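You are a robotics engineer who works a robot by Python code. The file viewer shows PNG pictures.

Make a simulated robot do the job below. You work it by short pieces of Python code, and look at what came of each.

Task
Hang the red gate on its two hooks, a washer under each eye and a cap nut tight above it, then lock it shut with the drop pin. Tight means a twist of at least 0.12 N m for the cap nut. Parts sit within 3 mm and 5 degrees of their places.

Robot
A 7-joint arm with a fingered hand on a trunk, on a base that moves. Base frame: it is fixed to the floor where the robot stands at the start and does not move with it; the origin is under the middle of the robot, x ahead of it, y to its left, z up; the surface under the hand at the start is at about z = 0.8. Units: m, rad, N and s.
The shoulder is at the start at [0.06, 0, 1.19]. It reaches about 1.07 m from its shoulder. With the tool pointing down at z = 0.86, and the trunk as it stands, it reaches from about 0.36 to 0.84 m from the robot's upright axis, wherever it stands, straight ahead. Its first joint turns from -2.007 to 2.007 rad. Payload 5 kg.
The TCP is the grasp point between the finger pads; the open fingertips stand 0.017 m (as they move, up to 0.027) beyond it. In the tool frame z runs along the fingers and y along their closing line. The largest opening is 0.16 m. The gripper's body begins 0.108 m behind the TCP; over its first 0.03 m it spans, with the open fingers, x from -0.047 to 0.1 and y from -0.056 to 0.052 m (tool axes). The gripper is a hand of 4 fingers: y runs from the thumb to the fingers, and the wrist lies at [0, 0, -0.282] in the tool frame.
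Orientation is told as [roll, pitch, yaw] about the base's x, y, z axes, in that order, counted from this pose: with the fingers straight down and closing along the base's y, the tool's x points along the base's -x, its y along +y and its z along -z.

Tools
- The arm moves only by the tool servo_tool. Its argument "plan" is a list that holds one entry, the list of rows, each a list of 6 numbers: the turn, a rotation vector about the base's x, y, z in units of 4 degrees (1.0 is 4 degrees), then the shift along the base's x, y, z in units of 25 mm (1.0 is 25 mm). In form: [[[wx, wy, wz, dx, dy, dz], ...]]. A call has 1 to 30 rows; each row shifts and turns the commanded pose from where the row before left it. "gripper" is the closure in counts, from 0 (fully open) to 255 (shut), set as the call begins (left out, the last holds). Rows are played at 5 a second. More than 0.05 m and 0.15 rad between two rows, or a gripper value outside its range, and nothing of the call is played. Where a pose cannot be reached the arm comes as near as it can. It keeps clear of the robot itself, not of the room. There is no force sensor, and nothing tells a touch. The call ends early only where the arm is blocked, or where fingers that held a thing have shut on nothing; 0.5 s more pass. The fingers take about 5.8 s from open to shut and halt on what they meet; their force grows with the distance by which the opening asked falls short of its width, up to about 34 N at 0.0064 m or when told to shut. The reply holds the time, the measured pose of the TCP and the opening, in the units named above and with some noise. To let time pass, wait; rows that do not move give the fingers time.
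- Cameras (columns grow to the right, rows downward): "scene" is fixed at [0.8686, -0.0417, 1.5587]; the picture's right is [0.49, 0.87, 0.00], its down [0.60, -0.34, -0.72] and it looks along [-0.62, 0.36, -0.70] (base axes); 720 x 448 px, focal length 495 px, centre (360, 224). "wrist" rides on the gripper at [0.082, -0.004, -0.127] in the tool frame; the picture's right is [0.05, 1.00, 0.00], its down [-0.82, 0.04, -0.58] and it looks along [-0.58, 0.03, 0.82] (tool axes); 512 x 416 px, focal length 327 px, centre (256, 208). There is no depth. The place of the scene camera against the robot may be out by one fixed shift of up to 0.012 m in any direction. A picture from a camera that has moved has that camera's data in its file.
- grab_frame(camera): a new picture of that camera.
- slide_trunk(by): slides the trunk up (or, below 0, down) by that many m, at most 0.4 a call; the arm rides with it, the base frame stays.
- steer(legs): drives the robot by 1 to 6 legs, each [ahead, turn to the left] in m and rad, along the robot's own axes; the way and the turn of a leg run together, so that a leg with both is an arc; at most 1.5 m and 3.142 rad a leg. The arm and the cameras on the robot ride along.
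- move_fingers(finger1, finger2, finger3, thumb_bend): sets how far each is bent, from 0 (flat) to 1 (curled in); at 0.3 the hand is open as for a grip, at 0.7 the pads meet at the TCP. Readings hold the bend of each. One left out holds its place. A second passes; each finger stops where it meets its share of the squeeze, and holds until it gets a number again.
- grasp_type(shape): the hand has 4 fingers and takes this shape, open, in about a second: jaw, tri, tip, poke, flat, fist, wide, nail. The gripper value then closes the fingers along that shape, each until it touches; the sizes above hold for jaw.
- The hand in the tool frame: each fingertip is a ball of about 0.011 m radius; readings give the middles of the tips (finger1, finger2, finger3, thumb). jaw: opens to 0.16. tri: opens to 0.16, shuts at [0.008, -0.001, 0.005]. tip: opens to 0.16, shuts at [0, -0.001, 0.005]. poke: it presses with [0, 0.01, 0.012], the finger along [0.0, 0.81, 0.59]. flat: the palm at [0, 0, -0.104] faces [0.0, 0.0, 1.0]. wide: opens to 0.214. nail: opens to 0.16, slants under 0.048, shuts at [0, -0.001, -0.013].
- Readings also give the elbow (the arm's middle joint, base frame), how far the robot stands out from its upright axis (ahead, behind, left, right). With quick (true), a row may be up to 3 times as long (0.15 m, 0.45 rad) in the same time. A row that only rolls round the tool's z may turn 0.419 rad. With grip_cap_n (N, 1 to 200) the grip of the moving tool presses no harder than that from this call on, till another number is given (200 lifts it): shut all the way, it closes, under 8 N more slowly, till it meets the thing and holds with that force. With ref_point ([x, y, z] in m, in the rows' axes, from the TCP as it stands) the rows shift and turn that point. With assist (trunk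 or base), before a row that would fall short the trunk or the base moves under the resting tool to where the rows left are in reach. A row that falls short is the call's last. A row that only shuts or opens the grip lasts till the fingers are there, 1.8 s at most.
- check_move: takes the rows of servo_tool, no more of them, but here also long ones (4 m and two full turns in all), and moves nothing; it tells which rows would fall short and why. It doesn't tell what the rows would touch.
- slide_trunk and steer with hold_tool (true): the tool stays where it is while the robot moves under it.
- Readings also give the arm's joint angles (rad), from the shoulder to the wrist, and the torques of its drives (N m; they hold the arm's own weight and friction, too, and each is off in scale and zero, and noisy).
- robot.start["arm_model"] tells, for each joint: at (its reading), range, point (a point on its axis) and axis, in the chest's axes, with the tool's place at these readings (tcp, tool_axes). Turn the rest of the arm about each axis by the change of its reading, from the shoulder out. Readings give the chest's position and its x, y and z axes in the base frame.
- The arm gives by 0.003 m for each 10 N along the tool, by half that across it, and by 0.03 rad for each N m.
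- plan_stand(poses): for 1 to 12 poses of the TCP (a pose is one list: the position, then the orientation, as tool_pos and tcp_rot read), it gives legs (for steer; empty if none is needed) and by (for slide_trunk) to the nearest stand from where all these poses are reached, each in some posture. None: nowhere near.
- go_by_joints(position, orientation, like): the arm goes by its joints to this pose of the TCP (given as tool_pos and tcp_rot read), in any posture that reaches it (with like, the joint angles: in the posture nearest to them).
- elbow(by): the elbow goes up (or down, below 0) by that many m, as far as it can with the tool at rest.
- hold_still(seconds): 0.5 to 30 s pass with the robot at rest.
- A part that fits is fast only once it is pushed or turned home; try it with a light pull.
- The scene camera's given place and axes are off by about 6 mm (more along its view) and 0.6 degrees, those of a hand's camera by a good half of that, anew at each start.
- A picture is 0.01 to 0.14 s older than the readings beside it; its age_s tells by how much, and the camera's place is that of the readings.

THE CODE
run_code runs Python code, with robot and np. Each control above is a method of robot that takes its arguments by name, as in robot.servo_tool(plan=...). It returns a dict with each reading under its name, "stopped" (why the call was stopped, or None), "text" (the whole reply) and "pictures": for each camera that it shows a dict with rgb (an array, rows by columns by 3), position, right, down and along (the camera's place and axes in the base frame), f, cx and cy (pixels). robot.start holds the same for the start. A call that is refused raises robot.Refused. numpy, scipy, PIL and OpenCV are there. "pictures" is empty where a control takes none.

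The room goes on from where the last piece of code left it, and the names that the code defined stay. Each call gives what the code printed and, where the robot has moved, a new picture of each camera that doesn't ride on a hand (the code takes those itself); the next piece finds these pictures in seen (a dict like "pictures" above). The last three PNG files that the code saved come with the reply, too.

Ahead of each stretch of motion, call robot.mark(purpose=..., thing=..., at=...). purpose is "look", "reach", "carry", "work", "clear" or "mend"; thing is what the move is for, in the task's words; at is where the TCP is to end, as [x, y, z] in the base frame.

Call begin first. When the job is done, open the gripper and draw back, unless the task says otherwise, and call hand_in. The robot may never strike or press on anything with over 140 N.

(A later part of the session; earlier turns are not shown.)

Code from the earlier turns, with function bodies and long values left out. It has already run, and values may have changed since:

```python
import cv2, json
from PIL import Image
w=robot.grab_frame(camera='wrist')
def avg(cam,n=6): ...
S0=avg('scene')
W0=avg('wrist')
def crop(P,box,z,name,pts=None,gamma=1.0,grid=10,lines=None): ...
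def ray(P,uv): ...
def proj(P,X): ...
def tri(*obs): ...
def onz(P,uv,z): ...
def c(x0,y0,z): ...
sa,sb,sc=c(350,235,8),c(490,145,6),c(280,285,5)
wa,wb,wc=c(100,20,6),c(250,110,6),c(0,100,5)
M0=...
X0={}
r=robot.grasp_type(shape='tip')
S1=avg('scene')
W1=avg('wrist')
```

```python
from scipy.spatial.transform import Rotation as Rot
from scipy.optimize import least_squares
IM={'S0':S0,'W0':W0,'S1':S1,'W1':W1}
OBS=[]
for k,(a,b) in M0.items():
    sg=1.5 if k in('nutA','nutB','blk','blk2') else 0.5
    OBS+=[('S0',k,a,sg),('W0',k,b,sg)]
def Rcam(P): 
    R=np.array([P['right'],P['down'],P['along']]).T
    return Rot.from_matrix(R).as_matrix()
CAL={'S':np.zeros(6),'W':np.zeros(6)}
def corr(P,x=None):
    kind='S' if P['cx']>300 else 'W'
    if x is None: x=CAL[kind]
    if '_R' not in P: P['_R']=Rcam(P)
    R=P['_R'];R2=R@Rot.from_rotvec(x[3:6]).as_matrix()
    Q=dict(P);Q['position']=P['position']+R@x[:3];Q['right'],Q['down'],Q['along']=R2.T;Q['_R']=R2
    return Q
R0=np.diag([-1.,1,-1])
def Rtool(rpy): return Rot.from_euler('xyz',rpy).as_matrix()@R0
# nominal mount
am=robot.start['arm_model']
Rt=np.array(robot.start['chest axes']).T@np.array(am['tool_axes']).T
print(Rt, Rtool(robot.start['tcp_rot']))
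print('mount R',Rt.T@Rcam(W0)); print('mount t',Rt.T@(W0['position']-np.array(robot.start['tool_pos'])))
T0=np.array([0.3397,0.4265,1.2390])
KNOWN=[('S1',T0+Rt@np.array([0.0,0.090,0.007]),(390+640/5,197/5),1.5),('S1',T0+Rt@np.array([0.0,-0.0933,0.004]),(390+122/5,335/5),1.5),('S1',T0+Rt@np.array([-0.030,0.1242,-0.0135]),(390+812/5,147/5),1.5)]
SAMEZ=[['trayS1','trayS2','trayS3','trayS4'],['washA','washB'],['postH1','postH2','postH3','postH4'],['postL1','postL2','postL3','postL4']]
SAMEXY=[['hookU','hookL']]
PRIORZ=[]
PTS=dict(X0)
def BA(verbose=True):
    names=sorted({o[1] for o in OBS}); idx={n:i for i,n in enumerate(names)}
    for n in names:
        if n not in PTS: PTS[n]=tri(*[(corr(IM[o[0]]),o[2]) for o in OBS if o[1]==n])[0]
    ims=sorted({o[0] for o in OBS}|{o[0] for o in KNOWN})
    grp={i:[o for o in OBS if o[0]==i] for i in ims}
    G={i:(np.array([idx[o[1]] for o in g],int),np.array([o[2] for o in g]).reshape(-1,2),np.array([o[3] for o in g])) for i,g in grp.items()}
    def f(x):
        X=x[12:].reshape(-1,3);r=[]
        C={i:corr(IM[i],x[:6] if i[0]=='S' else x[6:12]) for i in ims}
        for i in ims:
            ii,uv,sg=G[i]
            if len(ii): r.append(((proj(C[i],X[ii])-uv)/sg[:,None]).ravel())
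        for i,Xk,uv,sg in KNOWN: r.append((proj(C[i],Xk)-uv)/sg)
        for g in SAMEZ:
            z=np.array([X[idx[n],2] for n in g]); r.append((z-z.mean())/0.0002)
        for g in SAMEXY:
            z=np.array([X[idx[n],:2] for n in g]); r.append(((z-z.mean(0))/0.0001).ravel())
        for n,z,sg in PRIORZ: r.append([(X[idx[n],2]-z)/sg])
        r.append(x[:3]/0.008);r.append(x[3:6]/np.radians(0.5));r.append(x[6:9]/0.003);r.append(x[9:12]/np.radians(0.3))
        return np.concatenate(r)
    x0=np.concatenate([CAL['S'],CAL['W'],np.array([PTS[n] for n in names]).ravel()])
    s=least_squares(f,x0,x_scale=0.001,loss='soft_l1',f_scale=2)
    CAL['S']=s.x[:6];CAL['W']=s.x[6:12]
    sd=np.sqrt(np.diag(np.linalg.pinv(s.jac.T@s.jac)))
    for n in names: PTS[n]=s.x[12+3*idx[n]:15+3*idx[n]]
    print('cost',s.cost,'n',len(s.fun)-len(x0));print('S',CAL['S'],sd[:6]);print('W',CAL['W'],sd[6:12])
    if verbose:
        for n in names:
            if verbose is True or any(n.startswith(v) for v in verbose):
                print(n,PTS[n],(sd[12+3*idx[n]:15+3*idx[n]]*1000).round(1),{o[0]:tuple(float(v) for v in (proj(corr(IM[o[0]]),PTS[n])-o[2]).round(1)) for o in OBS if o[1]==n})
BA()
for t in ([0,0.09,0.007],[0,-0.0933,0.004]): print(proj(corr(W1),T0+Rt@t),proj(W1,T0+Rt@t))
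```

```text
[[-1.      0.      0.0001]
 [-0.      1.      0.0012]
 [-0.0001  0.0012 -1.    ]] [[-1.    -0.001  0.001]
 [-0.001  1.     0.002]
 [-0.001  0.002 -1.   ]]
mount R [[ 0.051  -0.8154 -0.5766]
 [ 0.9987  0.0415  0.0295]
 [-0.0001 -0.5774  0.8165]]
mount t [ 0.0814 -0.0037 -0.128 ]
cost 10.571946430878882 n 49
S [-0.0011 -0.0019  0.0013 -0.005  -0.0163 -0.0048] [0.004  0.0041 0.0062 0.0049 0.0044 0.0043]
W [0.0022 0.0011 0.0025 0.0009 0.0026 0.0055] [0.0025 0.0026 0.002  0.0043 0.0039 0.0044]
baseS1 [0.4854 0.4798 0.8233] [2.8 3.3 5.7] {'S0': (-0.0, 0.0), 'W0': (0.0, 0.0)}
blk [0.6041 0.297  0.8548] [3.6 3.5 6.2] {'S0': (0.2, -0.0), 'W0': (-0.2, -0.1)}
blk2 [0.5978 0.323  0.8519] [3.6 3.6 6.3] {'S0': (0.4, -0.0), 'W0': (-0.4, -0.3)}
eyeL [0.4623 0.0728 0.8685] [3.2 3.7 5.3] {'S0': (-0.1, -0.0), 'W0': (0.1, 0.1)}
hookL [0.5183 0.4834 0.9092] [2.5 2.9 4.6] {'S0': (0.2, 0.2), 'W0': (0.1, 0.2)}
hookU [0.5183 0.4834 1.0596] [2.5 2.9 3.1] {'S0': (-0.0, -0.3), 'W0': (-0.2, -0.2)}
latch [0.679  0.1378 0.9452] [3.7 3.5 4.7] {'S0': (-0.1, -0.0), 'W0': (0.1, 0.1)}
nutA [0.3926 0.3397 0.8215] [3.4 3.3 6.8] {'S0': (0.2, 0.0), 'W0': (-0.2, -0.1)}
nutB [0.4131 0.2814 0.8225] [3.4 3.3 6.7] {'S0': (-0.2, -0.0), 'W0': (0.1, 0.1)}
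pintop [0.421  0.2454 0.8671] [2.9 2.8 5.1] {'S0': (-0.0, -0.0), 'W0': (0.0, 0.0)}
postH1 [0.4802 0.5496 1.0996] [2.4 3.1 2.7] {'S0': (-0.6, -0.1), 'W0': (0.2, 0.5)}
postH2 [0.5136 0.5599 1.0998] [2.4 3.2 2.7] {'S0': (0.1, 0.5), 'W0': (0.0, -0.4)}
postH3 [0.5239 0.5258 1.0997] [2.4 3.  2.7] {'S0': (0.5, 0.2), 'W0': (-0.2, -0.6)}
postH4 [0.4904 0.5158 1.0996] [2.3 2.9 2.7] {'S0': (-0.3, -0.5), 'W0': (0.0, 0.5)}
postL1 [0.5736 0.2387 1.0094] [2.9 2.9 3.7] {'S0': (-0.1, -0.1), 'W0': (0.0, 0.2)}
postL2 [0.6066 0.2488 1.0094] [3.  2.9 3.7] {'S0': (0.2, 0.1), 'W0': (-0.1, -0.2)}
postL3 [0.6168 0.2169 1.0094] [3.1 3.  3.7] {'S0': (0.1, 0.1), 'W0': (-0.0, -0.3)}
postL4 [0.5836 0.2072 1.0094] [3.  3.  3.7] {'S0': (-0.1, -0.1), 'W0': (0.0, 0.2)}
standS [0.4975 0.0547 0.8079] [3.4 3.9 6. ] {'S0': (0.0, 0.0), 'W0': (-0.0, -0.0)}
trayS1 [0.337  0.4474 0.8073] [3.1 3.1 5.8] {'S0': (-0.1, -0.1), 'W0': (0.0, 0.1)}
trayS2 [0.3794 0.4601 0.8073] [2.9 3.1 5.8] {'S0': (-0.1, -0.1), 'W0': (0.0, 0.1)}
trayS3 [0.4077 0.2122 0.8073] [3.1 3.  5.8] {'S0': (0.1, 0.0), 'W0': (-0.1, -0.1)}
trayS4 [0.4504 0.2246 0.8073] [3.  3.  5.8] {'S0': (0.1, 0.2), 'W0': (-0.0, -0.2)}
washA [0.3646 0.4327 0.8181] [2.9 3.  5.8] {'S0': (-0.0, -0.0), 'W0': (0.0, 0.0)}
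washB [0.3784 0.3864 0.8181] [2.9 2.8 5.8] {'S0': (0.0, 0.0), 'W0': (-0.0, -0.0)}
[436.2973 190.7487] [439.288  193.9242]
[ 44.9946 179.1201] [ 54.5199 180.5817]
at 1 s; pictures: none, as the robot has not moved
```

```python
H=PTS['hookU'].copy();H[2]=0
pH=np.mean([PTS['postH%d'%i] for i in(1,2,3,4)],0);pL=np.mean([PTS['postL%d'%i] for i in(1,2,3,4)],0)
d=PTS['trayS3']+PTS['trayS4']-PTS['trayS1']-PTS['trayS2'];PSI=np.arctan2(d[1],d[0]);print(np.degrees(PSI),np.degrees(np.arctan2(*(pL-pH)[1::-1])))
U=np.array([np.cos(PSI),np.sin(PSI),0]);N=np.array([-np.sin(PSI),np.cos(PSI),0]);Z=np.array([0,0,1.])
def loc(X): X=np.array(X)-H;return np.stack([X@U,X@N,X@Z],-1)
def glo(l): l=np.array(l);return H+l[...,0:1]*U+l[...,1:2]*N+l[...,2:3]*Z
for n in PTS: print(n,loc(PTS[n]))
Wc=corr(W1);Sc=corr(S0)
print('grey',loc(tri((Sc,(420+381/5,130+420/5)),(Wc,(723/2,73/2)))[0]),loc(onz(Sc,(420+287/5,130+366/5),0.825)))
print('black',loc(tri((Sc,sb(110,470)),(Wc,(720/2,112/2)))[0]),loc(tri((Sc,sb(236,538)),(Wc,(726/2,180/2)))[0]))
print('orange',loc(onz(Wc,(683/2,223/2),0.82)))
print('base',loc(onz(Sc,sb(192,705),0.822)),loc(onz(Sc,sb(444,849),0.822)),loc(onz(Sc,sc(828,690),0.822)))
print('table edge',loc(onz(Sc,sa(0,392),0.8)),loc(onz(Sc,sa(487,0),0.8)))
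print('tray',[loc(onz(Sc,sa(*p),0.805)) for p in[(770,72),(960,190),(260,830),(67,672)]])
print('gate top', [loc(onz(Sc,sc(*p),1.04)) for p in[(172,74),(142,100),(641,535),(673,502)]])
o,dd=ray(Sc,sc(73,63));E=PTS['eyeL'];t=((E-o)[:2]@dd[:2])/(dd[:2]@dd[:2]);print('eyeU',loc(o+t*dd))
def onn(P,uv,n=0):
    o,d=ray(P,uv);return o+d*(n-(o-H)@N)/(d@N)
def onu(P,uv,u=0):
    o,d=ray(P,uv);return o+d*(u-(o-H)@U)/(d@U)
print('keeper',loc(onn(Wc,wc(716,622))))
print('collarU',loc(onn(Wc,wb(237,657))),loc(onu(Sc,sb(360,440))),'collarL',loc(onn(Wc,wb(187,333))),loc(onu(Sc,sb(229,812))))
def Rh(alpha,theta):
    # hand comes from azimuth alpha (0: from the latch side, 90: from the robot), leaning theta, camera on top
    a=np.radians(alpha);t=np.radians(theta)
    b=np.cos(a)*U-np.sin(a)*N
    z=-np.sin(t)*b-np.cos(t)*Z; x=-np.cos(t)*b+np.sin(t)*Z
    return np.array([x,np.cross(z,x),z]).T
def rpy(R): return Rot.from_matrix(R@R0.T).as_euler('xyz')
print(np.degrees(rpy(Rh(0,0))),np.degrees(rpy(Rh(45,30))))
```

```text
-73.2403454934526 -73.27577132275319
trayS1 [-0.0178 -0.184   0.8073]
trayS2 [-0.0177 -0.1397  0.8073]
trayS3 [ 0.2278 -0.1841  0.8073]
trayS4 [ 0.2282 -0.1396  0.8073]
washA [ 0.0042 -0.1618  0.8181]
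washB [ 0.0525 -0.1619  0.8181]
nutA [ 0.1013 -0.1618  0.8215]
nutB [ 0.1631 -0.159   0.8225]
pintop [ 0.1998 -0.1618  0.8671]
postH1 [-0.0744 -0.0174  1.0996]
postH2 [-0.0746  0.0176  1.0998]
postH3 [-0.039   0.0176  1.0997]
postH4 [-0.0391 -0.0174  1.0996]
hookU [0.     0.     1.0596]
hookL [ 0.     -0.      0.9092]
baseS1 [-0.006  -0.0326  0.8233]
postL1 [ 0.2503 -0.0176  1.0094]
postL2 [0.2501 0.0169 1.0094]
postL3 [0.2836 0.0175 1.0094]
postL4 [ 0.2833 -0.0172  1.0094]
eyeL [ 0.377  -0.172   0.8685]
latch [0.3773 0.0542 0.9452]
standS [ 0.4045 -0.1436  0.8079]
blk [0.2032 0.0284 0.8548]
blk2 [0.1766 0.0298 0.8519]
grey [-0.155  -0.1572  0.8257] [-0.1555 -0.2075  0.825 ]
black [-0.1546 -0.1272  0.8176] [-0.1546 -0.0757  0.8199]
orange [-0.1174 -0.0483  0.82  ]
base [-0.0745 -0.0453  0.822 ] [-0.0769  0.043   0.822 ] [0.2859 0.043  0.822 ]
table edge [ 0.1866 -0.2629  0.8   ] [ 0.0019 -0.2641  0.8   ]
tray [array([-0.0253, -0.1911,  0.805 ]), array([-0.0259, -0.1314,  0.805 ]), array([ 0.2358, -0.1317,  0.805 ]), array([ 0.2358, -0.1913,  0.805 ])]
gate top [array([ 0.3688, -0.137 ,  1.04  ]), array([ 0.3797, -0.1363,  1.04  ]), array([0.3807, 0.0328, 1.04  ]), array([0.3697, 0.0329, 1.04  ])]
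eyeU [ 0.376  -0.1713  1.0199]
keeper [0.2265 0.     0.961 ]
collarU [-0.0004  0.      1.0221] [-0.     -0.0008  1.023 ] collarL [0.0001 0.     0.8707] [-0.      0.0001  0.8714]
[  0.       0.     -73.2403] [   0.       30.     -118.2403]
at 1 s; pictures: none, as the robot has not moved
```

```python
from scipy.spatial.transform import Slerp
MT=np.array([0.082,-0.004,-0.127]); MR=Rt.T@Rcam(W0)
def tcp_from(P):
    R=Rcam(P)@MR.T; return P['position']-R@MT,R
CMD=list(tcp_from(W1)); print(CMD)
LOG=[]
def path(wps,v=0.15,w=0.55,blend=0.25,start=None,minrows=2):
    p0,Ra=start if start is not None else CMD
    ps=[np.array(p0)]+[np.array(p) for p,_ in wps];Rs=[Ra]+[R for _,R in wps]
    T=[0]
    for i in range(len(wps)):
        T.append(T[-1]+max(np.linalg.norm(ps[i+1]-ps[i])/v,Rot.from_matrix(Rs[i+1]@Rs[i].T).magnitude()/w,1e-3))
    T=np.array(T);sl=Slerp(T,Rot.from_matrix(np.array(Rs)));ps=np.array(ps)
    b=min(blend,T[-1]/2)
    n=max(minrows,int(np.ceil((T[-1]+2*b)/0.2)))
    out=[]
    for k in range(1,n+1):
        t=-b+(T[-1]+2*b)*k/n
        ts=np.clip(t+np.linspace(-b,b,15),0,T[-1])
        out.append((np.array([np.interp(ts,T,ps[:,j]).mean() for j in range(3)]),sl(ts).mean().as_matrix()))
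    return out
def rows_of(poses,start=None):
    p,R=start if start is not None else CMD;rows=[]
    for q,Q in poses:
        rows.append([float(v) for v in np.r_[np.degrees(Rot.from_matrix(Q@R.T).as_rotvec())/4,(q-p)/0.025]]);p,R=q,Q
    return rows
def play(poses,quiet=False,**kw):
    global last
    for i in range(0,len(poses),30):
        ch=poses[i:i+30]
        r=robot.servo_tool(plan=[rows_of(ch)],**kw);last=r
        CMD[0],CMD[1]=ch[-1][0].copy(),ch[-1][1].copy()
        if r['stopped']: print('STOPPED',r['text']);break
    if not quiet: state(r)
    return r
def state(r):
    P=robot.grab_frame(camera='wrist')['pictures']['wrist'];p,R=tcp_from(P)
    LOG.append((r,P,[CMD[0].copy(),CMD[1].copy()]))
    print('t',r['t'],'tcp loc',loc(p),'err mm',((p-CMD[0])*1000).round(1),'rot err deg',np.degrees(Rot.from_matrix(R@CMD[1].T).as_rotvec()).round(2),'read-cam',((r['tool_pos']-p)*1000).round(1))
    print('  grip',r['grip_width'],'bend',r['bend'],'tips',r['fingertips'],'\n  q',r['joint angles'],'tau',r['joint torques'],'elbow',r['elbow'],'chest',r['chest position'])
def move(wps,v=0.15,w=0.55,blend=0.25,minrows=2,**kw): return play(path(wps,v,w,blend,minrows=minrows),**kw)
def chk(wps,start=None):
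    r=robot.check_move(plan=[rows_of(wps,start)]);print(r['text']);return r
TIP=np.array([0,-0.001,0.005])
def at(X,R): return (np.array(X)-R@TIP,R)
Ra=Rh(30,30)
chk([at(PTS['washA']+[0,0,0.07],Ra),at(PTS['washA'],Ra),at(PTS['washA']+[0,0,0.2],Ra),at(glo([0,0,1.08]),Rh(10,30)),at(glo([0,0,1.025]),Rh(10,30))])
```

```text
[array([0.3398, 0.4267, 1.2393]), array([[-1.    ,  0.0001, -0.    ],
       [ 0.0001,  1.    ,  0.0014],
       [ 0.    ,  0.0014, -1.    ]])]
every row is in reach
fingertips at the last pose, as now bent (base frame): [[0.641, 0.514, 1.056], [0.609, 0.495, 1.022], [0.647, 0.462, 1.026], [0.427, 0.471, 1.025]]
at 1 s; pictures: scene
```

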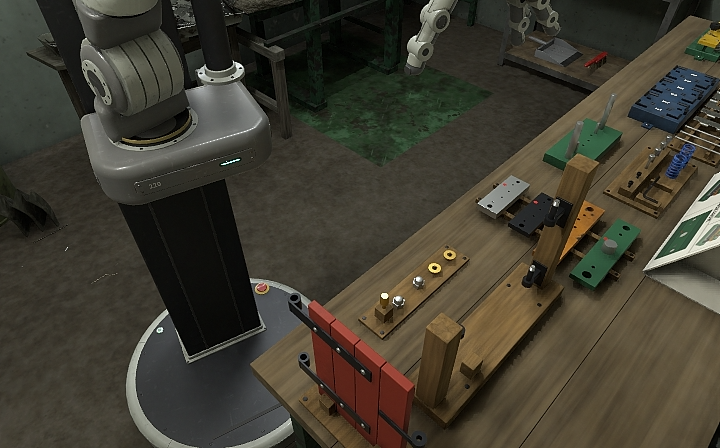

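```python
robot.mark(purpose='reach',thing='washer',at=[float(v) for v in at(PTS['washA'],Ra)[0]])
pp=path([at(PTS['washA']+[-0.005,0,0.12],Ra),at(PTS['washA']+[0,0,0.05],Ra)],v=0.15,w=0.6)
print(len(pp),[round(p[2],3) for p,_ in pp])
k=[i for i,(p,_) in enumerate(pp) if p[2]<1.04][0]
play(pp[:k+1],gripper=188)
def snap(n,k=4):
    IM['S%s'%n]=avg('scene',k);IM['W%s'%n]=avg('wrist',k)
snap(2)
play(pp[k+1:]);snap(3)
crop(IM['W2'],(0,0,512,416),2,'a.png',gamma=0.7,grid=20,pts=proj(corr(IM['W2']),list(PTS.values())))
crop(IM['W3'],(0,0,512,416),2,'b.png',gamma=0.7,grid=20,pts=proj(corr(IM['W3']),list(PTS.values())))
```

```text
21 [np.float64(1.235), np.float64(1.225), np.float64(1.208), np.float64(1.189), np.float64(1.17), np.float64(1.152), np.float64(1.133), np.float64(1.115), np.float64(1.096), np.float64(1.078), np.float64(1.059), np.float64(1.041), np.float64(1.022), np.float64(1.003), np.float64(0.985), np.float64(0.966), np.float64(0.945), np.float64(0.921), np.float64(0.895), np.float64(0.879), np.float64(0.872)]
t 4.0 tcp loc [ 0.0053 -0.172   1.0229] err mm [ 0.6 -0.4  0.9] rot err deg [-0.03  0.21  0.17] read-cam [ 2.   0.8 -2. ]
  grip 0.0406 bend [0.02, 0.6, 0.02, 0.6] tips [[0.0299, 0.1242, -0.0143], [-0.0002, 0.031, 0.0069], [-0.0304, 0.1242, -0.0134], [-0.001, -0.0331, 0.0045]] 
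  q [-0.304, 0.332, 0.571, 2.136, 0.12, 0.506, 0.216] tau [-1.81, -18.52, 1.76, -11.26, 0.03, -0.41, -0.02] elbow [0.205, 0.0673, 1.5441] chest [0.0012, 0.0, 1.1897]
t 6.1 tcp loc [ 0.0078 -0.1631  0.8709] err mm [-0.6 -1.1 -1.5] rot err deg [-0.04  0.06  0.03] read-cam [1.1 1.1 1.1]
  grip 0.0407 bend [0.02, 0.6, 0.02, 0.6] tips [[0.0308, 0.125, -0.0154], [-0.0002, 0.031, 0.0069], [-0.0299, 0.1251, -0.0154], [0.0003, -0.0333, 0.0046]] 
  q [-0.258, 0.728, 0.614, 2.251, 0.459, -0.209, 0.525] tau [-0.96, -23.57, 4.71, -5.27, -0.34, -0.56, 0.04] elbow [0.3268, 0.0924, 1.4555] chest [0.0013, 0.0004, 1.1897]
at 6 s; pictures: scene, a.png, b.png
```

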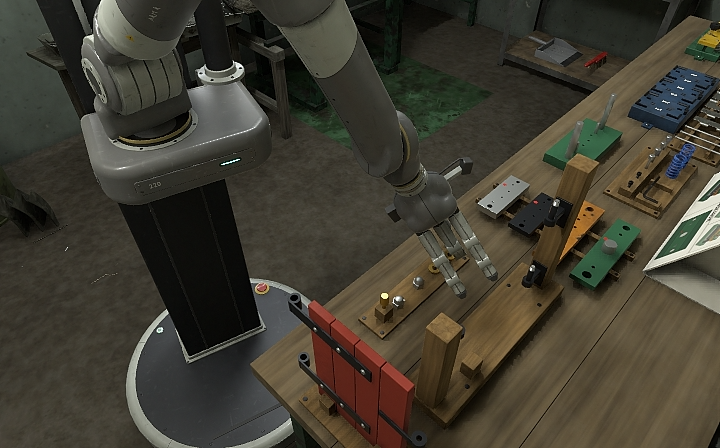

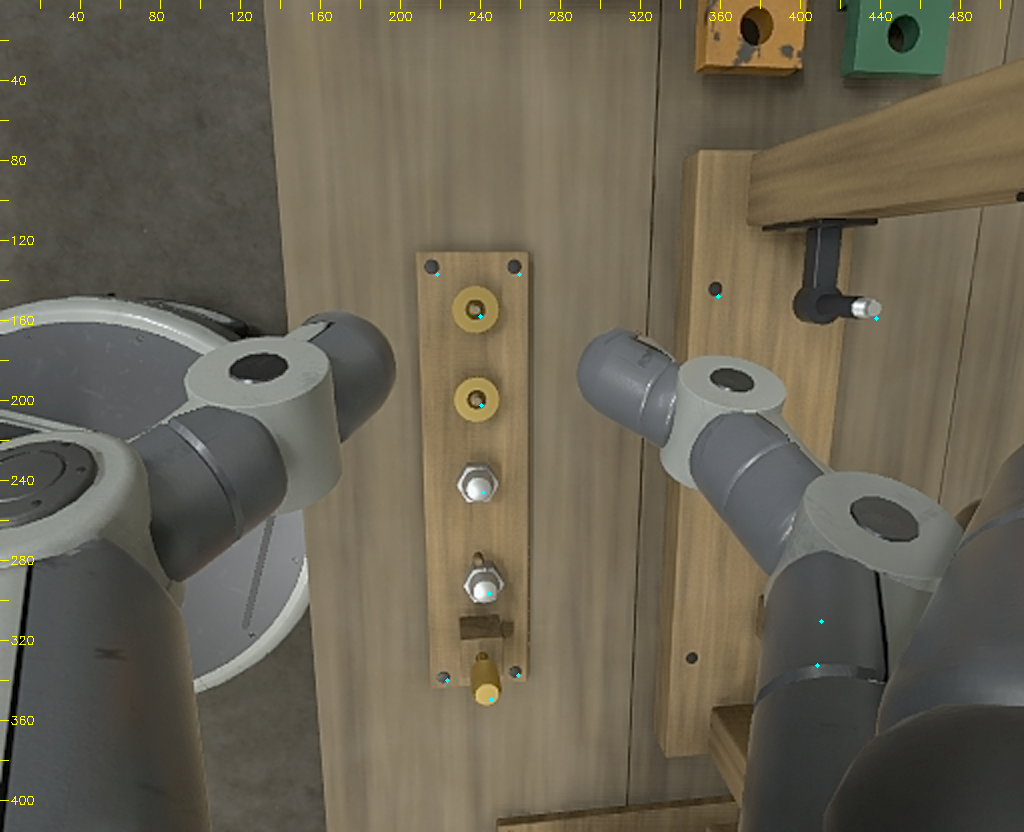

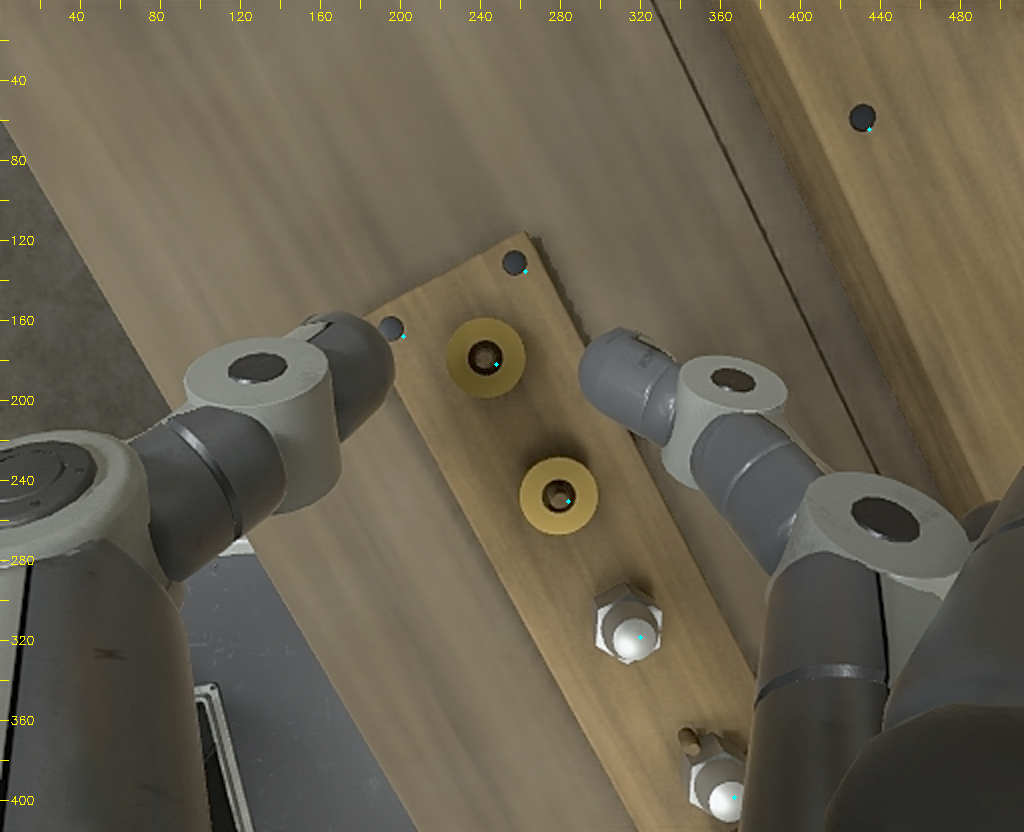

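```python
p,R=tcp_from(IM['W3'])
tp=[p+R@np.array(t) for t in last['fingertips']]+[p+R@MT,p+R@[0,0,-0.282],p+R@[-0.082,0,-0.127]]
crop(IM['S3'],(370,130,510,310),6,'a.png',gamma=0.6,pts=proj(corr(S0),tp))
p,R=tcp_from(IM['W2'])
tp=[p+R@np.array(t) for t in last['fingertips']]+[p+R@MT,p+R@[0,0,-0.282],p+R@[-0.082,0,-0.127]]
crop(IM['S2'],(390,40,550,220),6,'b.png',gamma=0.6,pts=proj(corr(S0),tp))
crop(IM['W3'],(200,140,390,416),4,'c.png',gamma=0.7)
```

```text
at 6 s; pictures: a.png, b.png, c.png
```

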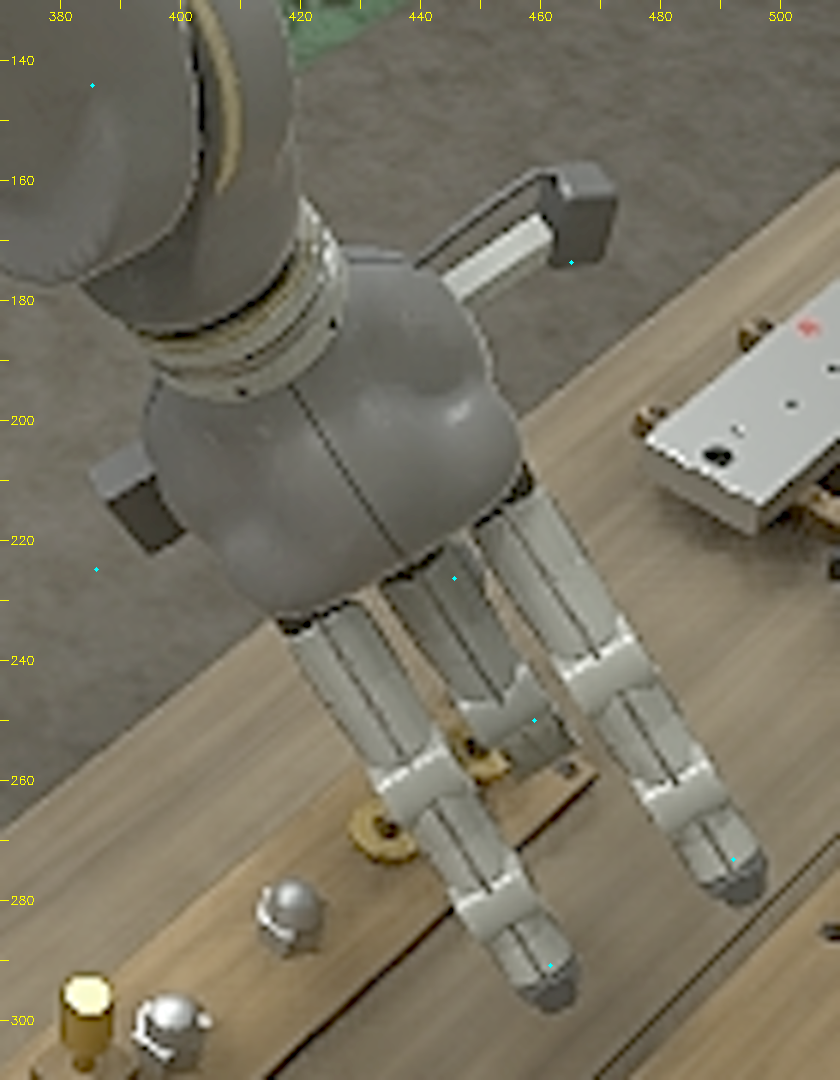

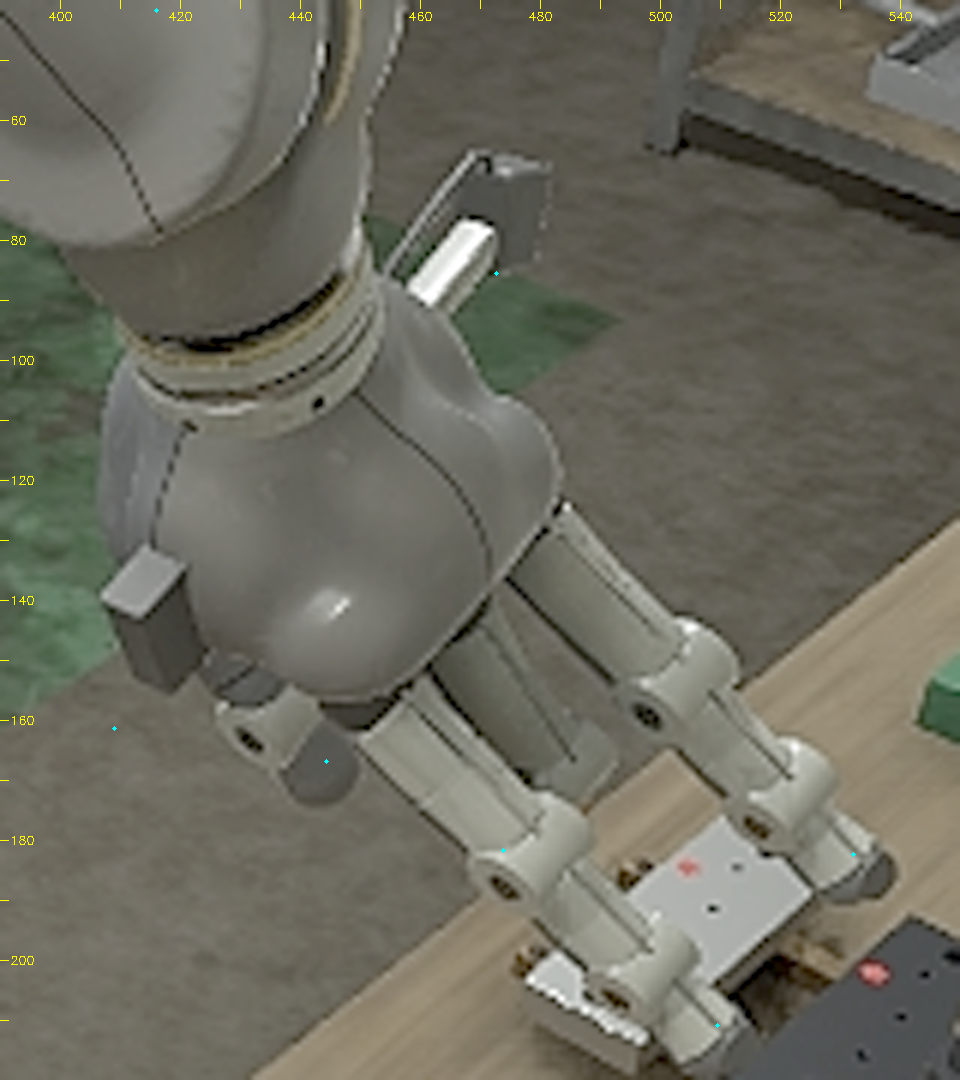

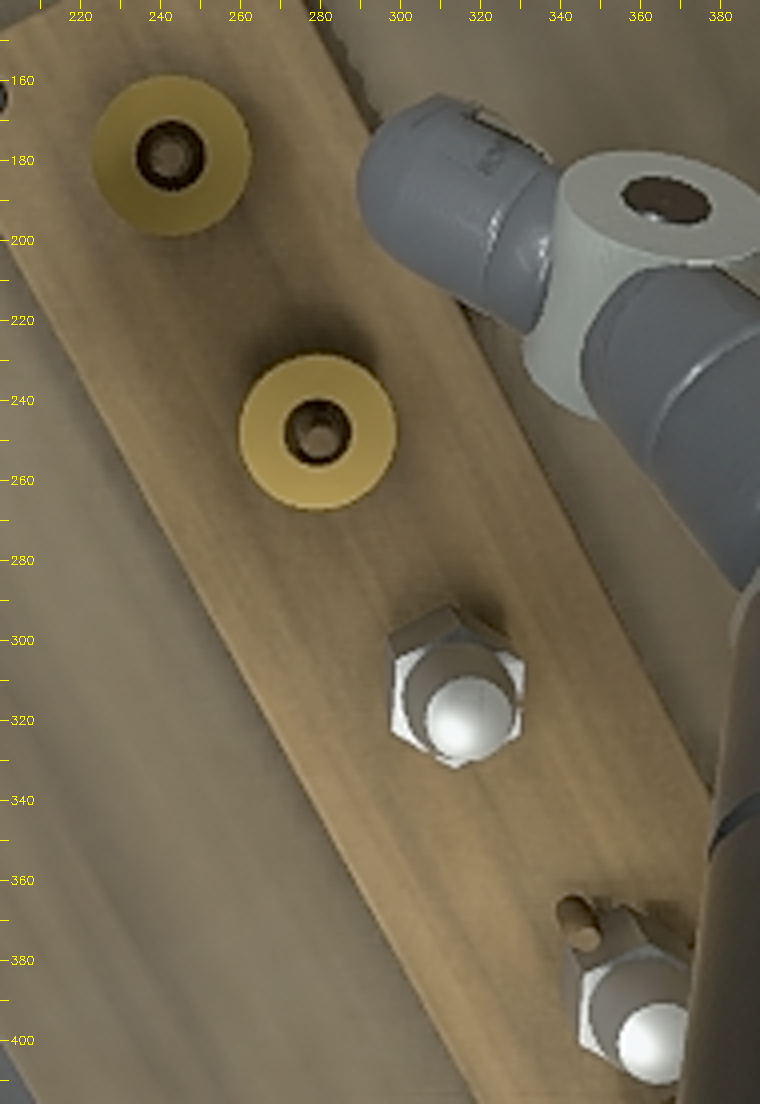

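```python
from scipy import ndimage as ndi
def samp(im,uv):
    uv=np.asarray(uv);return np.stack([ndi.map_coordinates(im[...,c].astype(float),[uv[...,1]-0.5,uv[...,0]-0.5],order=1,mode='nearest') for c in range(3)],-1)
def ring(X,r,n=48,a=None,ax=None):
    if a is None: a=np.linspace(0,2*np.pi,n+1)
    a=np.asarray(a);e1,e2=(U,N) if ax is None else ax
    return np.array(X)+r*(np.cos(a)[:,None]*e1+np.sin(a)[:,None]*e2)
def edges(P,c,pts,w=2.5):
    # strongest colour edge along radial lines
    d=pts-c;d/=np.linalg.norm(d,axis=1)[:,None];t=np.arange(-w-0.5,w+0.51,0.1)
    v=samp(P['rgb'],pts[:,None]+d[:,None]*t[None,:,None]);g=np.linalg.norm(v[:,10:]-v[:,:-10],axis=-1)
    g=ndi.gaussian_filter1d(g,3,axis=1);k=g.argmax(1)
    return pts+d*t[k+5][:,None],g.max(1)
def fitring(P,uv,z,r,w=2.5,a=None,fixr=False,it=3):
    C=corr(P);X=onz(C,uv,z)
    for i in range(it):
        e,g=edges(P,proj(C,X),proj(C,ring(X,r,a=a)),w if i==0 else min(w,1.5))
        E=np.array([onz(C,q,z) for q in e])[:,:2];px=np.linalg.norm(X-C['position'])/C['f']
        s=least_squares(lambda x:(np.linalg.norm(E-x[:2],axis=1)-(r if fixr else x[2]))/px*np.sqrt(np.minimum(g/np.median(g),1)),[X[0],X[1],r],loss='soft_l1',f_scale=0.25,x_scale=1e-3)
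        X=np.r_[s.x[:2],z];r=r if fixr else s.x[2]
    return proj(C,X),X,r,np.median(abs(s.fun))
def setobs(i,n,uv,sg=0.3):
    OBS[:]=[o for o in OBS if not(o[0]==i and o[1]==n)];OBS.append((i,n,tuple(uv),sg))
G={'W2':{'trayS1':(431,266),'trayS2':(514,266),'trayS3':(443,677),'trayS4':(515,672),'washA':(475,309),'washB':(476,399),'baseS1':(715,289),'baseS2':(692,658),'pintop':(486,694)},
'W3':{'trayS2':(514,263),'trayS1':(391,328),'washA':(485,357),'washB':(559,496),'baseS1':(862,117)}}
RAD={'tray':0.0035,'wash':0.012,'base':0.0035,'pint':0.007,'stan':0.0035}
for i,g in G.items():
    for n,uv in g.items(): setobs(i,n,np.array(uv)/2)
setobs('W0','baseS2',wc(805,319));PTS['baseS2']=glo([0.22,-0.033,0.823]);SAMEZ.append(['baseS1','baseS2'])
for o in list(OBS):
    if o[1][:4] in RAD:
        uv,X,r,e=fitring(IM[o[0]],o[2],PTS[o[1]][2],RAD[o[1][:4]],w=1.5)
        print(o[0],o[1],(uv-o[2]).round(2),round(r*1000,2),round(e,2))
        if np.linalg.norm(uv-o[2])<0.8: setobs(o[0],o[1],uv)
setobs('W2','hookL',(874/2,308/2),0.6)
BA()
crop(IM['W2'],(370,90,470,180),8,'a.png',gamma=0.6,pts=proj(corr(IM['W2']),list(PTS.values())))
crop(IM['W2'],(200,120,280,360),4,'b.png',gamma=0.6,pts=proj(corr(IM['W2']),list(PTS.values())))
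```

```text
S0 trayS1 [-0.    0.25] 3.99 0.08
W0 trayS1 [0.15 0.12] 3.74 0.08
S0 trayS2 [0.45 0.41] 4.21 0.23
W0 trayS2 [0.17 0.06] 3.78 0.09
S0 trayS3 [0.   0.32] 4.23 0.13
W0 trayS3 [-0.08  0.27] 3.87 0.08
S0 trayS4 [0.16 0.38] 4.02 0.1
W0 trayS4 [0.09 0.08] 3.75 0.1
S0 washA [0.03 0.1 ] 12.26 0.13
W0 washA [-0.01  0.15] 11.95 0.09
S0 washB [0.06 0.19] 12.47 0.12
W0 washB [-0.07  0.17] 12.05 0.08
S0 pintop [0.06 0.13] 6.48 0.12
W0 pintop [0.11 0.16] 6.1 0.08
S0 baseS1 [0.07 0.1 ] 3.79 0.1
W0 baseS1 [-0.04  0.09] 3.72 0.09
S0 standS [-0.06  0.19] 4.05 0.15
W0 standS [0.02 0.16] 3.84 0.08
W2 trayS1 [0.38 0.45] 3.96 0.09
W2 trayS2 [0.27 0.39] 3.89 0.1
W2 trayS3 [0.24 0.14] 4.02 0.09
W2 trayS4 [ 0.19 -0.11] 4.06 0.1
W2 washA [0.29 0.35] 12.19 0.09
W2 washB [0.38 0.41] 12.23 0.1
W2 baseS1 [0.21 0.  ] 3.94 0.1
W2 baseS2 [-0.    0.07] 3.97 0.09
W2 pintop [0.54 0.33] 6.15 0.11
W3 trayS2 [0.31 0.  ] 4.02 0.09
W3 trayS1 [0.17 0.37] 4.03 0.09
W3 washA [0.27 0.58] 12.27 0.09
W3 washB [-0.06  0.13] 12.3 0.09
W3 baseS1 [0.32 0.45] 4.0 0.07
W0 baseS2 [0.04 0.23] 3.74 0.1
cost 34.98208618156404 n 80
S [ 0.0036 -0.0012  0.0094 -0.0014 -0.0174 -0.012 ] [0.003  0.0032 0.0026 0.0036 0.0032 0.003 ]
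W [ 0.0023 -0.0011  0.003  -0.0021  0.0107  0.0034] [0.0008 0.0008 0.0013 0.0017 0.0017 0.0038]
baseS1 [0.4833 0.4838 0.8272] [0.7 0.6 1.6] {'S0': (0.1, 0.0), 'W0': (0.1, 0.0), 'W2': (-0.2, 0.7), 'W3': (-0.0, -0.2)}
baseS2 [0.5486 0.2728 0.8272] [1.5 0.8 1.6] {'W2': (-0.2, -0.1), 'W0': (-0.1, 0.4)}
blk [0.6018 0.303  0.8577] [2.3 2.2 3.7] {'S0': (0.2, -0.0), 'W0': (-0.2, -0.2)}
blk2 [0.5954 0.3286 0.8549] [2.3 2.2 3.8] {'S0': (0.5, -0.0), 'W0': (-0.5, -0.4)}
eyeL [0.4626 0.08   0.87  ] [2.  1.2 2. ] {'S0': (-0.1, -0.0), 'W0': (0.1, 0.0)}
hookL [0.5155 0.4873 0.9125] [0.8 0.9 1.6] {'S0': (0.3, 0.0), 'W0': (0.3, 0.2), 'W2': (-0.3, 1.9)}
hookU [0.5155 0.4872 1.0606] [0.8 0.9 1.5] {'S0': (0.3, -0.2), 'W0': (0.6, -0.4)}
latch [0.677  0.1451 0.9465] [2.1 1.4 1.9] {'S0': (-0.1, -0.0), 'W0': (0.1, 0.1)}
nutA [0.3919 0.3443 0.8249] [2.1 2.  4.3] {'S0': (0.3, 0.0), 'W0': (-0.2, -0.1)}
nutB [0.4125 0.2866 0.8255] [2.2 2.  4.1] {'S0': (-0.1, -0.0), 'W0': (0.1, 0.1)}
pintop [0.4205 0.2508 0.8693] [1.3 0.7 1.7] {'S0': (-0.1, -0.1), 'W0': (-0.1, -0.2), 'W2': (0.2, -0.0)}
postH1 [0.4773 0.5516 1.101 ] [1.  1.  1.3] {'S0': (-0.7, -0.1), 'W0': (0.3, 0.6)}
postH2 [0.5105 0.5621 1.1011] [1.  1.1 1.3] {'S0': (0.1, 0.6), 'W0': (0.0, -0.4)}
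postH3 [0.5208 0.5283 1.1011] [1.  1.1 1.3] {'S0': (0.5, 0.2), 'W0': (-0.2, -0.6)}
postH4 [0.4876 0.5181 1.1009] [1.  1.  1.3] {'S0': (-0.4, -0.6), 'W0': (0.1, 0.6)}
postL1 [0.5719 0.2441 1.0103] [1.6 1.1 1.5] {'S0': (-0.2, -0.1), 'W0': (0.1, 0.2)}
postL2 [0.6046 0.2543 1.0103] [1.6 1.2 1.5] {'S0': (0.2, 0.1), 'W0': (-0.1, -0.2)}
postL3 [0.6149 0.2227 1.0103] [1.8 1.2 1.5] {'S0': (0.1, 0.1), 'W0': (-0.0, -0.2)}
postL4 [0.5819 0.2129 1.0103] [1.7 1.1 1.5] {'S0': (-0.1, -0.1), 'W0': (0.0, 0.3)}
standS [0.4979 0.0625 0.81  ] [2.1 1.2 2.1] {'S0': (0.2, 0.0), 'W0': (-0.1, -0.1)}
trayS1 [0.3362 0.4511 0.8102] [0.6 0.5 1.8] {'S0': (-0.0, -0.0), 'W0': (0.1, -0.1), 'W2': (0.2, 0.7), 'W3': (-0.2, -0.2)}
trayS2 [0.3783 0.464  0.8102] [0.6 0.5 1.8] {'S0': (-0.4, -0.1), 'W0': (0.1, -0.1), 'W2': (0.0, 0.6), 'W3': (-0.0, -0.3)}
trayS3 [0.408  0.2176 0.8102] [1.4 0.8 1.8] {'S0': (0.0, -0.0), 'W0': (-0.3, -0.2), 'W2': (0.2, -0.2)}
trayS4 [0.4503 0.2305 0.8102] [1.4 0.8 1.8] {'S0': (0.0, 0.0), 'W0': (-0.2, -0.1), 'W2': (0.1, -0.2)}
washA [0.3636 0.4365 0.8214] [0.7 0.5 1.7] {'S0': (-0.0, 0.1), 'W0': (0.2, -0.2), 'W2': (0.1, 0.7), 'W3': (-0.1, -0.2)}
washB [0.3777 0.3906 0.8214] [0.8 0.5 1.7] {'S0': (0.0, -0.0), 'W0': (0.2, -0.1), 'W2': (0.1, 0.4), 'W3': (-0.1, -0.1)}
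at 6 s; pictures: a.png, b.png
```

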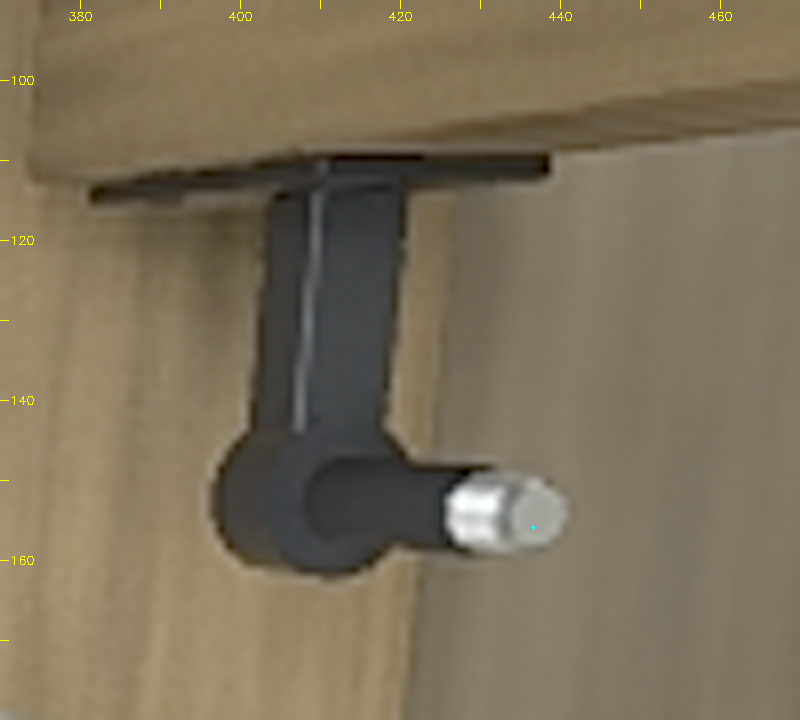

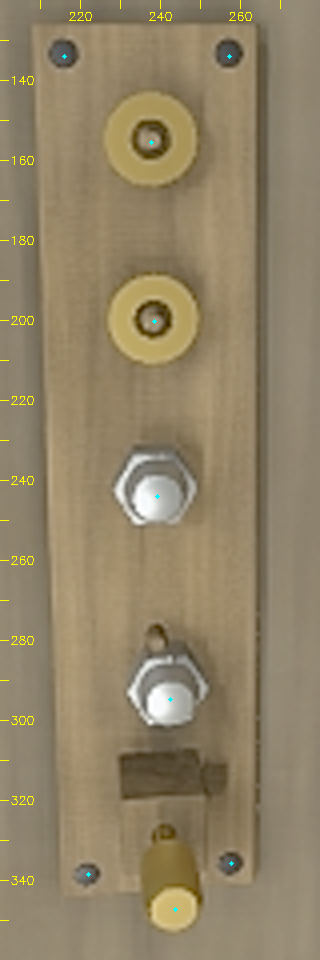

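```python
from scipy.sparse import lil_matrix
DEL={}
TOOLOBS=[]
def cam(i): return corr(IM[i],CAL['S'] if i[0]=='S' else CAL['W']+DEL.get(i,0))
PT={'position':MT,'right':MR[:,0],'down':MR[:,1],'along':MR[:,2],'f':W0['f'],'cx':256.,'cy':208.}
def BA(verbose=True,sp=0.0006,sr=0.05):
    names=sorted({o[1] for o in OBS}); idx={n:i for i,n in enumerate(names)}
    for n in names:
        if n not in PTS: PTS[n]=tri(*[(cam(o[0]),o[2]) for o in OBS if o[1]==n])[0]
    ims=sorted({o[0] for o in OBS}|{o[0] for o in KNOWN});wi=[i for i in ims if i[0]=='W'];o0=12+6*len(wi)
    grp={i:[o for o in OBS if o[0]==i] for i in ims}
    G={i:(np.array([idx[o[1]] for o in g],int),np.array([o[2] for o in g]).reshape(-1,2),np.array([o[3] for o in g])) for i,g in grp.items()}
    def f(x):
        X=x[o0:].reshape(-1,3);D=x[12:o0].reshape(-1,6);r=[]
        C={i:corr(IM[i],x[:6] if i[0]=='S' else x[6:12]+D[wi.index(i)]) for i in ims}
        for i in ims:
            ii,uv,sg=G[i]
            if len(ii): r.append(((proj(C[i],X[ii])-uv)/sg[:,None]).ravel())
        for i,Xk,uv,sg in KNOWN: r.append((proj(C[i],Xk)-uv)/sg)
        for Xk,uv,sg in TOOLOBS: r.append((proj(corr(PT,x[6:12]),Xk)-uv)/sg)
        for g in SAMEZ:
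            z=np.array([X[idx[n],2] for n in g]); r.append((z-z.mean())/0.0002)
        for g in SAMEXY:
            z=np.array([X[idx[n],:2] for n in g]); r.append(((z-z.mean(0))/0.0001).ravel())
        for n,z,sg in PRIORZ: r.append([(X[idx[n],2]-z)/sg])
        r.append(x[:3]/0.008);r.append(x[3:6]/np.radians(0.5));r.append(x[6:9]/0.003);r.append(x[9:12]/np.radians(0.3))
        r.append((D[:,:3]/sp).ravel());r.append((D[:,3:]/np.radians(sr)).ravel())
        return np.concatenate(r)
    x0=np.concatenate([CAL['S'],CAL['W']]+[DEL.get(i,np.zeros(6)) for i in wi]+[np.array([PTS[n] for n in names]).ravel()])
    s=least_squares(f,x0,x_scale=0.001,loss='soft_l1',f_scale=2)
    CAL['S']=s.x[:6];CAL['W']=s.x[6:12]
    for k,i in enumerate(wi): DEL[i]=s.x[12+6*k:18+6*k]
    sd=np.sqrt(np.diag(np.linalg.pinv(s.jac.T@s.jac)))
    for n in names: PTS[n]=s.x[o0+3*idx[n]:o0+3+3*idx[n]]
    print('cost',s.cost,'n',len(s.fun)-len(x0));print('S',CAL['S'],sd[:6]);print('W',CAL['W'],sd[6:12])
    print({i:(IM[i]['_R']@DEL[i][:3]*1000).round(1).tolist() for i in wi})
    if verbose:
        for n in names:
            if verbose is True or any(n.startswith(v) for v in verbose):
                print(n,PTS[n],loc(PTS[n]),(sd[o0+3*idx[n]:o0+3+3*idx[n]]*1000).round(1),{o[0]:tuple(float(v) for v in (proj(cam(o[0]),PTS[n])-o[2]).round(1)) for o in OBS if o[1]==n})
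BA(['wash','hook','trayS1','base'])
def ball(C,X,r):
    d=np.array(X)-C['position'];d/=np.linalg.norm(d);e1=np.cross(d,C['down']);e1/=np.linalg.norm(e1)
    return proj(C,ring(X,r,ax=(e1,np.cross(d,e1))))
Ct=corr(PT)
crop(IM['W2'],(80,130,500,320),3,'a.png',gamma=0.7,lines=[ball(Ct,last['fingertips'][i],0.011) for i in(1,3)]+[ball(PT,last['fingertips'][i],0.011) for i in(1,3)])
def onx(C,uv,x):
    o,d=ray(C,uv);return o+d*(x-o[0])/d[0]
for n,uv,x in[('DIP',(366,190),0.0115),('PIP',(442,259),0.0125),('tDIP',(129,184),0.014),('tPIP',(12,236),0.015)]: print(n,onx(Ct,uv,x))
print([IM[i]['age_s'] for i in ('W2','W3')])
```

```text
cost 15.806041639331298 n 80
S [ 0.0017 -0.0026  0.0069 -0.0035 -0.0168 -0.0075] [0.0035 0.0033 0.003  0.0037 0.0038 0.0035]
W [0.0042 0.0014 0.0043 0.0028 0.0035 0.0058] [0.0011 0.0012 0.0014 0.0027 0.0028 0.0043]
{'W0': [-0.2, 0.1, 0.1], 'W2': [0.4, -0.7, -0.3], 'W3': [-0.1, 0.5, 0.1]}
baseS1 [0.4839 0.4821 0.8257] [-0.0087 -0.0334  0.8257] [1.  0.9 1.9] {'S0': (-0.0, -0.0), 'W0': (0.1, 0.1), 'W2': (-0.0, 0.1), 'W3': (-0.0, -0.0)}
baseS2 [0.5479 0.2707 0.8257] [ 0.2122 -0.033   0.8257] [1.7 1.2 1.9] {'W2': (-0.1, 0.0), 'W0': (0.1, 0.2)}
hookL [0.5163 0.4858 0.9109] [-0.0028 -0.0012  0.9109] [1.1 1.1 1.8] {'S0': (0.2, 0.2), 'W0': (0.2, 0.1), 'W2': (-0.0, 0.4)}
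hookU [0.5163 0.4858 1.0603] [-0.0028 -0.0012  1.0603] [1.1 1.1 1.6] {'S0': (0.1, -0.3), 'W0': (0.1, -0.3)}
trayS1 [0.3363 0.45   0.8086] [-0.0205 -0.1839  0.8086] [0.9 0.9 2.1] {'S0': (0.0, -0.0), 'W0': (-0.1, -0.1), 'W2': (0.1, 0.0), 'W3': (-0.0, -0.0)}
washA [0.3639 0.4353 0.82  ] [ 0.0016 -0.1618  0.82  ] [0.9 0.8 2. ] {'S0': (0.0, 0.1), 'W0': (-0.0, -0.1), 'W2': (0.0, 0.1), 'W3': (-0.0, -0.1)}
washB [0.3778 0.3893 0.82  ] [ 0.0496 -0.1617  0.82  ] [1.  0.9 2. ] {'S0': (0.1, -0.0), 'W0': (0.0, 0.0), 'W2': (0.0, -0.1), 'W3': (-0.0, 0.1)}
DIP [ 0.0115  0.0484 -0.0135]
PIP [ 0.0125  0.0599 -0.0533]
tDIP [ 0.014  -0.043  -0.0198]
tPIP [ 0.015  -0.0659 -0.052 ]
[0.039, 0.03]
at 6 s; pictures: a.png
```

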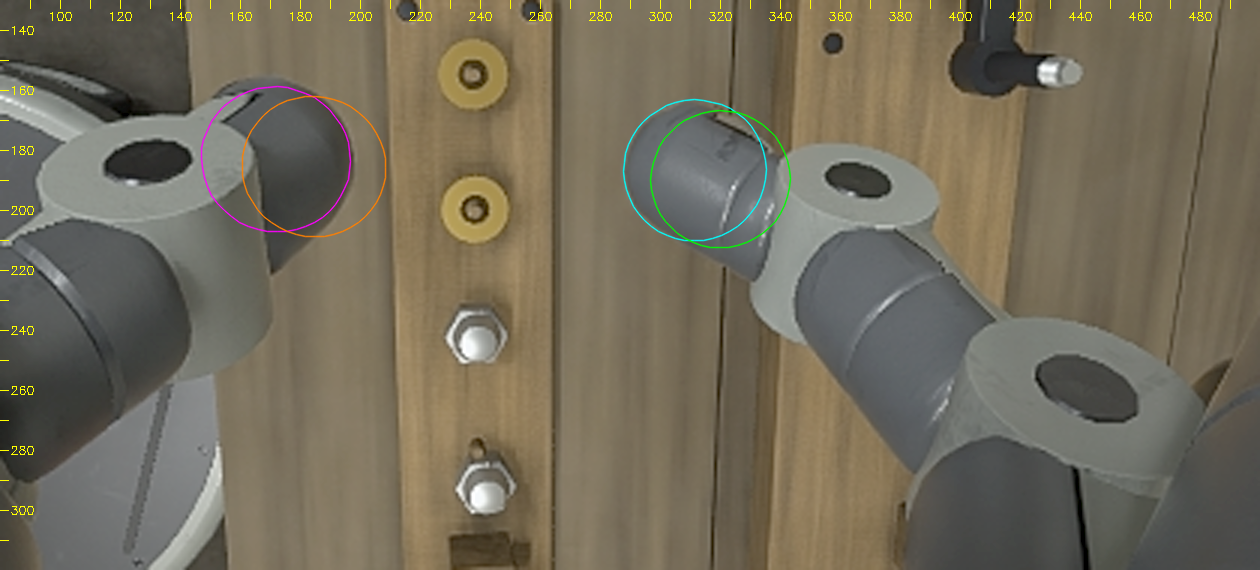

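```python
TIP=np.array([0,0,0.0057])
H=PTS['hookU'].copy();H[2]=0
d=PTS['trayS3']+PTS['trayS4']-PTS['trayS1']-PTS['trayS2'];PSI=np.arctan2(d[1],d[0]);U=np.array([np.cos(PSI),np.sin(PSI),0]);N=np.array([-np.sin(PSI),np.cos(PSI),0]);print(np.degrees(PSI))
move([at(PTS['washA']+[0.0004,0.0005,0.0012],Ra)],v=0.06,gripper=198);snap(4)
print(ndi.mean(IM['W4']['rgb']))
for n in('washA','washB','trayS2'):
    uv0=proj(cam('W4'),PTS[n]);uv,X,r,e=fitring(IM['W4'],uv0,PTS[n][2],RAD[n[:4]],w=4);print(n,uv-uv0,r,e)
p,R=tcp_from(IM['W4']);print('washer in tool',R.T@(PTS['washA']-p))
crop(IM['W4'],(120,80,400,330),4,'a.png',gamma=0.6,lines=[proj(cam('W4'),ring(p+R@TIP,0.0122))],pts=proj(cam('W4'),list(PTS.values())))
```

```text
-73.14774653129804
t 8.0 tcp loc [ 0.0055 -0.1611  0.8285] err mm [0.1 0.8 2.4] rot err deg [ 0.12 -0.05  0.21] read-cam [ 1.   0.3 -2.3]
  grip 0.0362 bend [0.02, 0.61, 0.01, 0.61] tips [[0.0296, 0.1245, -0.0134], [-0.0001, 0.028, 0.0062], [-0.0306, 0.1245, -0.0145], [0.0, -0.0307, 0.0042]] 
  q [-0.269, 0.864, 0.599, 2.215, 0.44, -0.312, 0.532] tau [-0.29, -21.44, 3.89, -4.03, -0.23, -0.36, -0.02] elbow [0.3563, 0.106, 1.4165] chest [0.0011, 0.0, 1.1898]
55.93917768429487
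washA [ 0.229 -1.966] 0.012192476140152429 0.10962766174661688
washB [ 0.8373 -1.0276] 0.012171945192086439 0.09646664982441579
trayS2 [ 0.3748 -2.4177] 0.003974702606197091 0.09722878620001234
washer in tool [-0.003  -0.0002  0.0081]
at 8 s; pictures: scene, a.png
```

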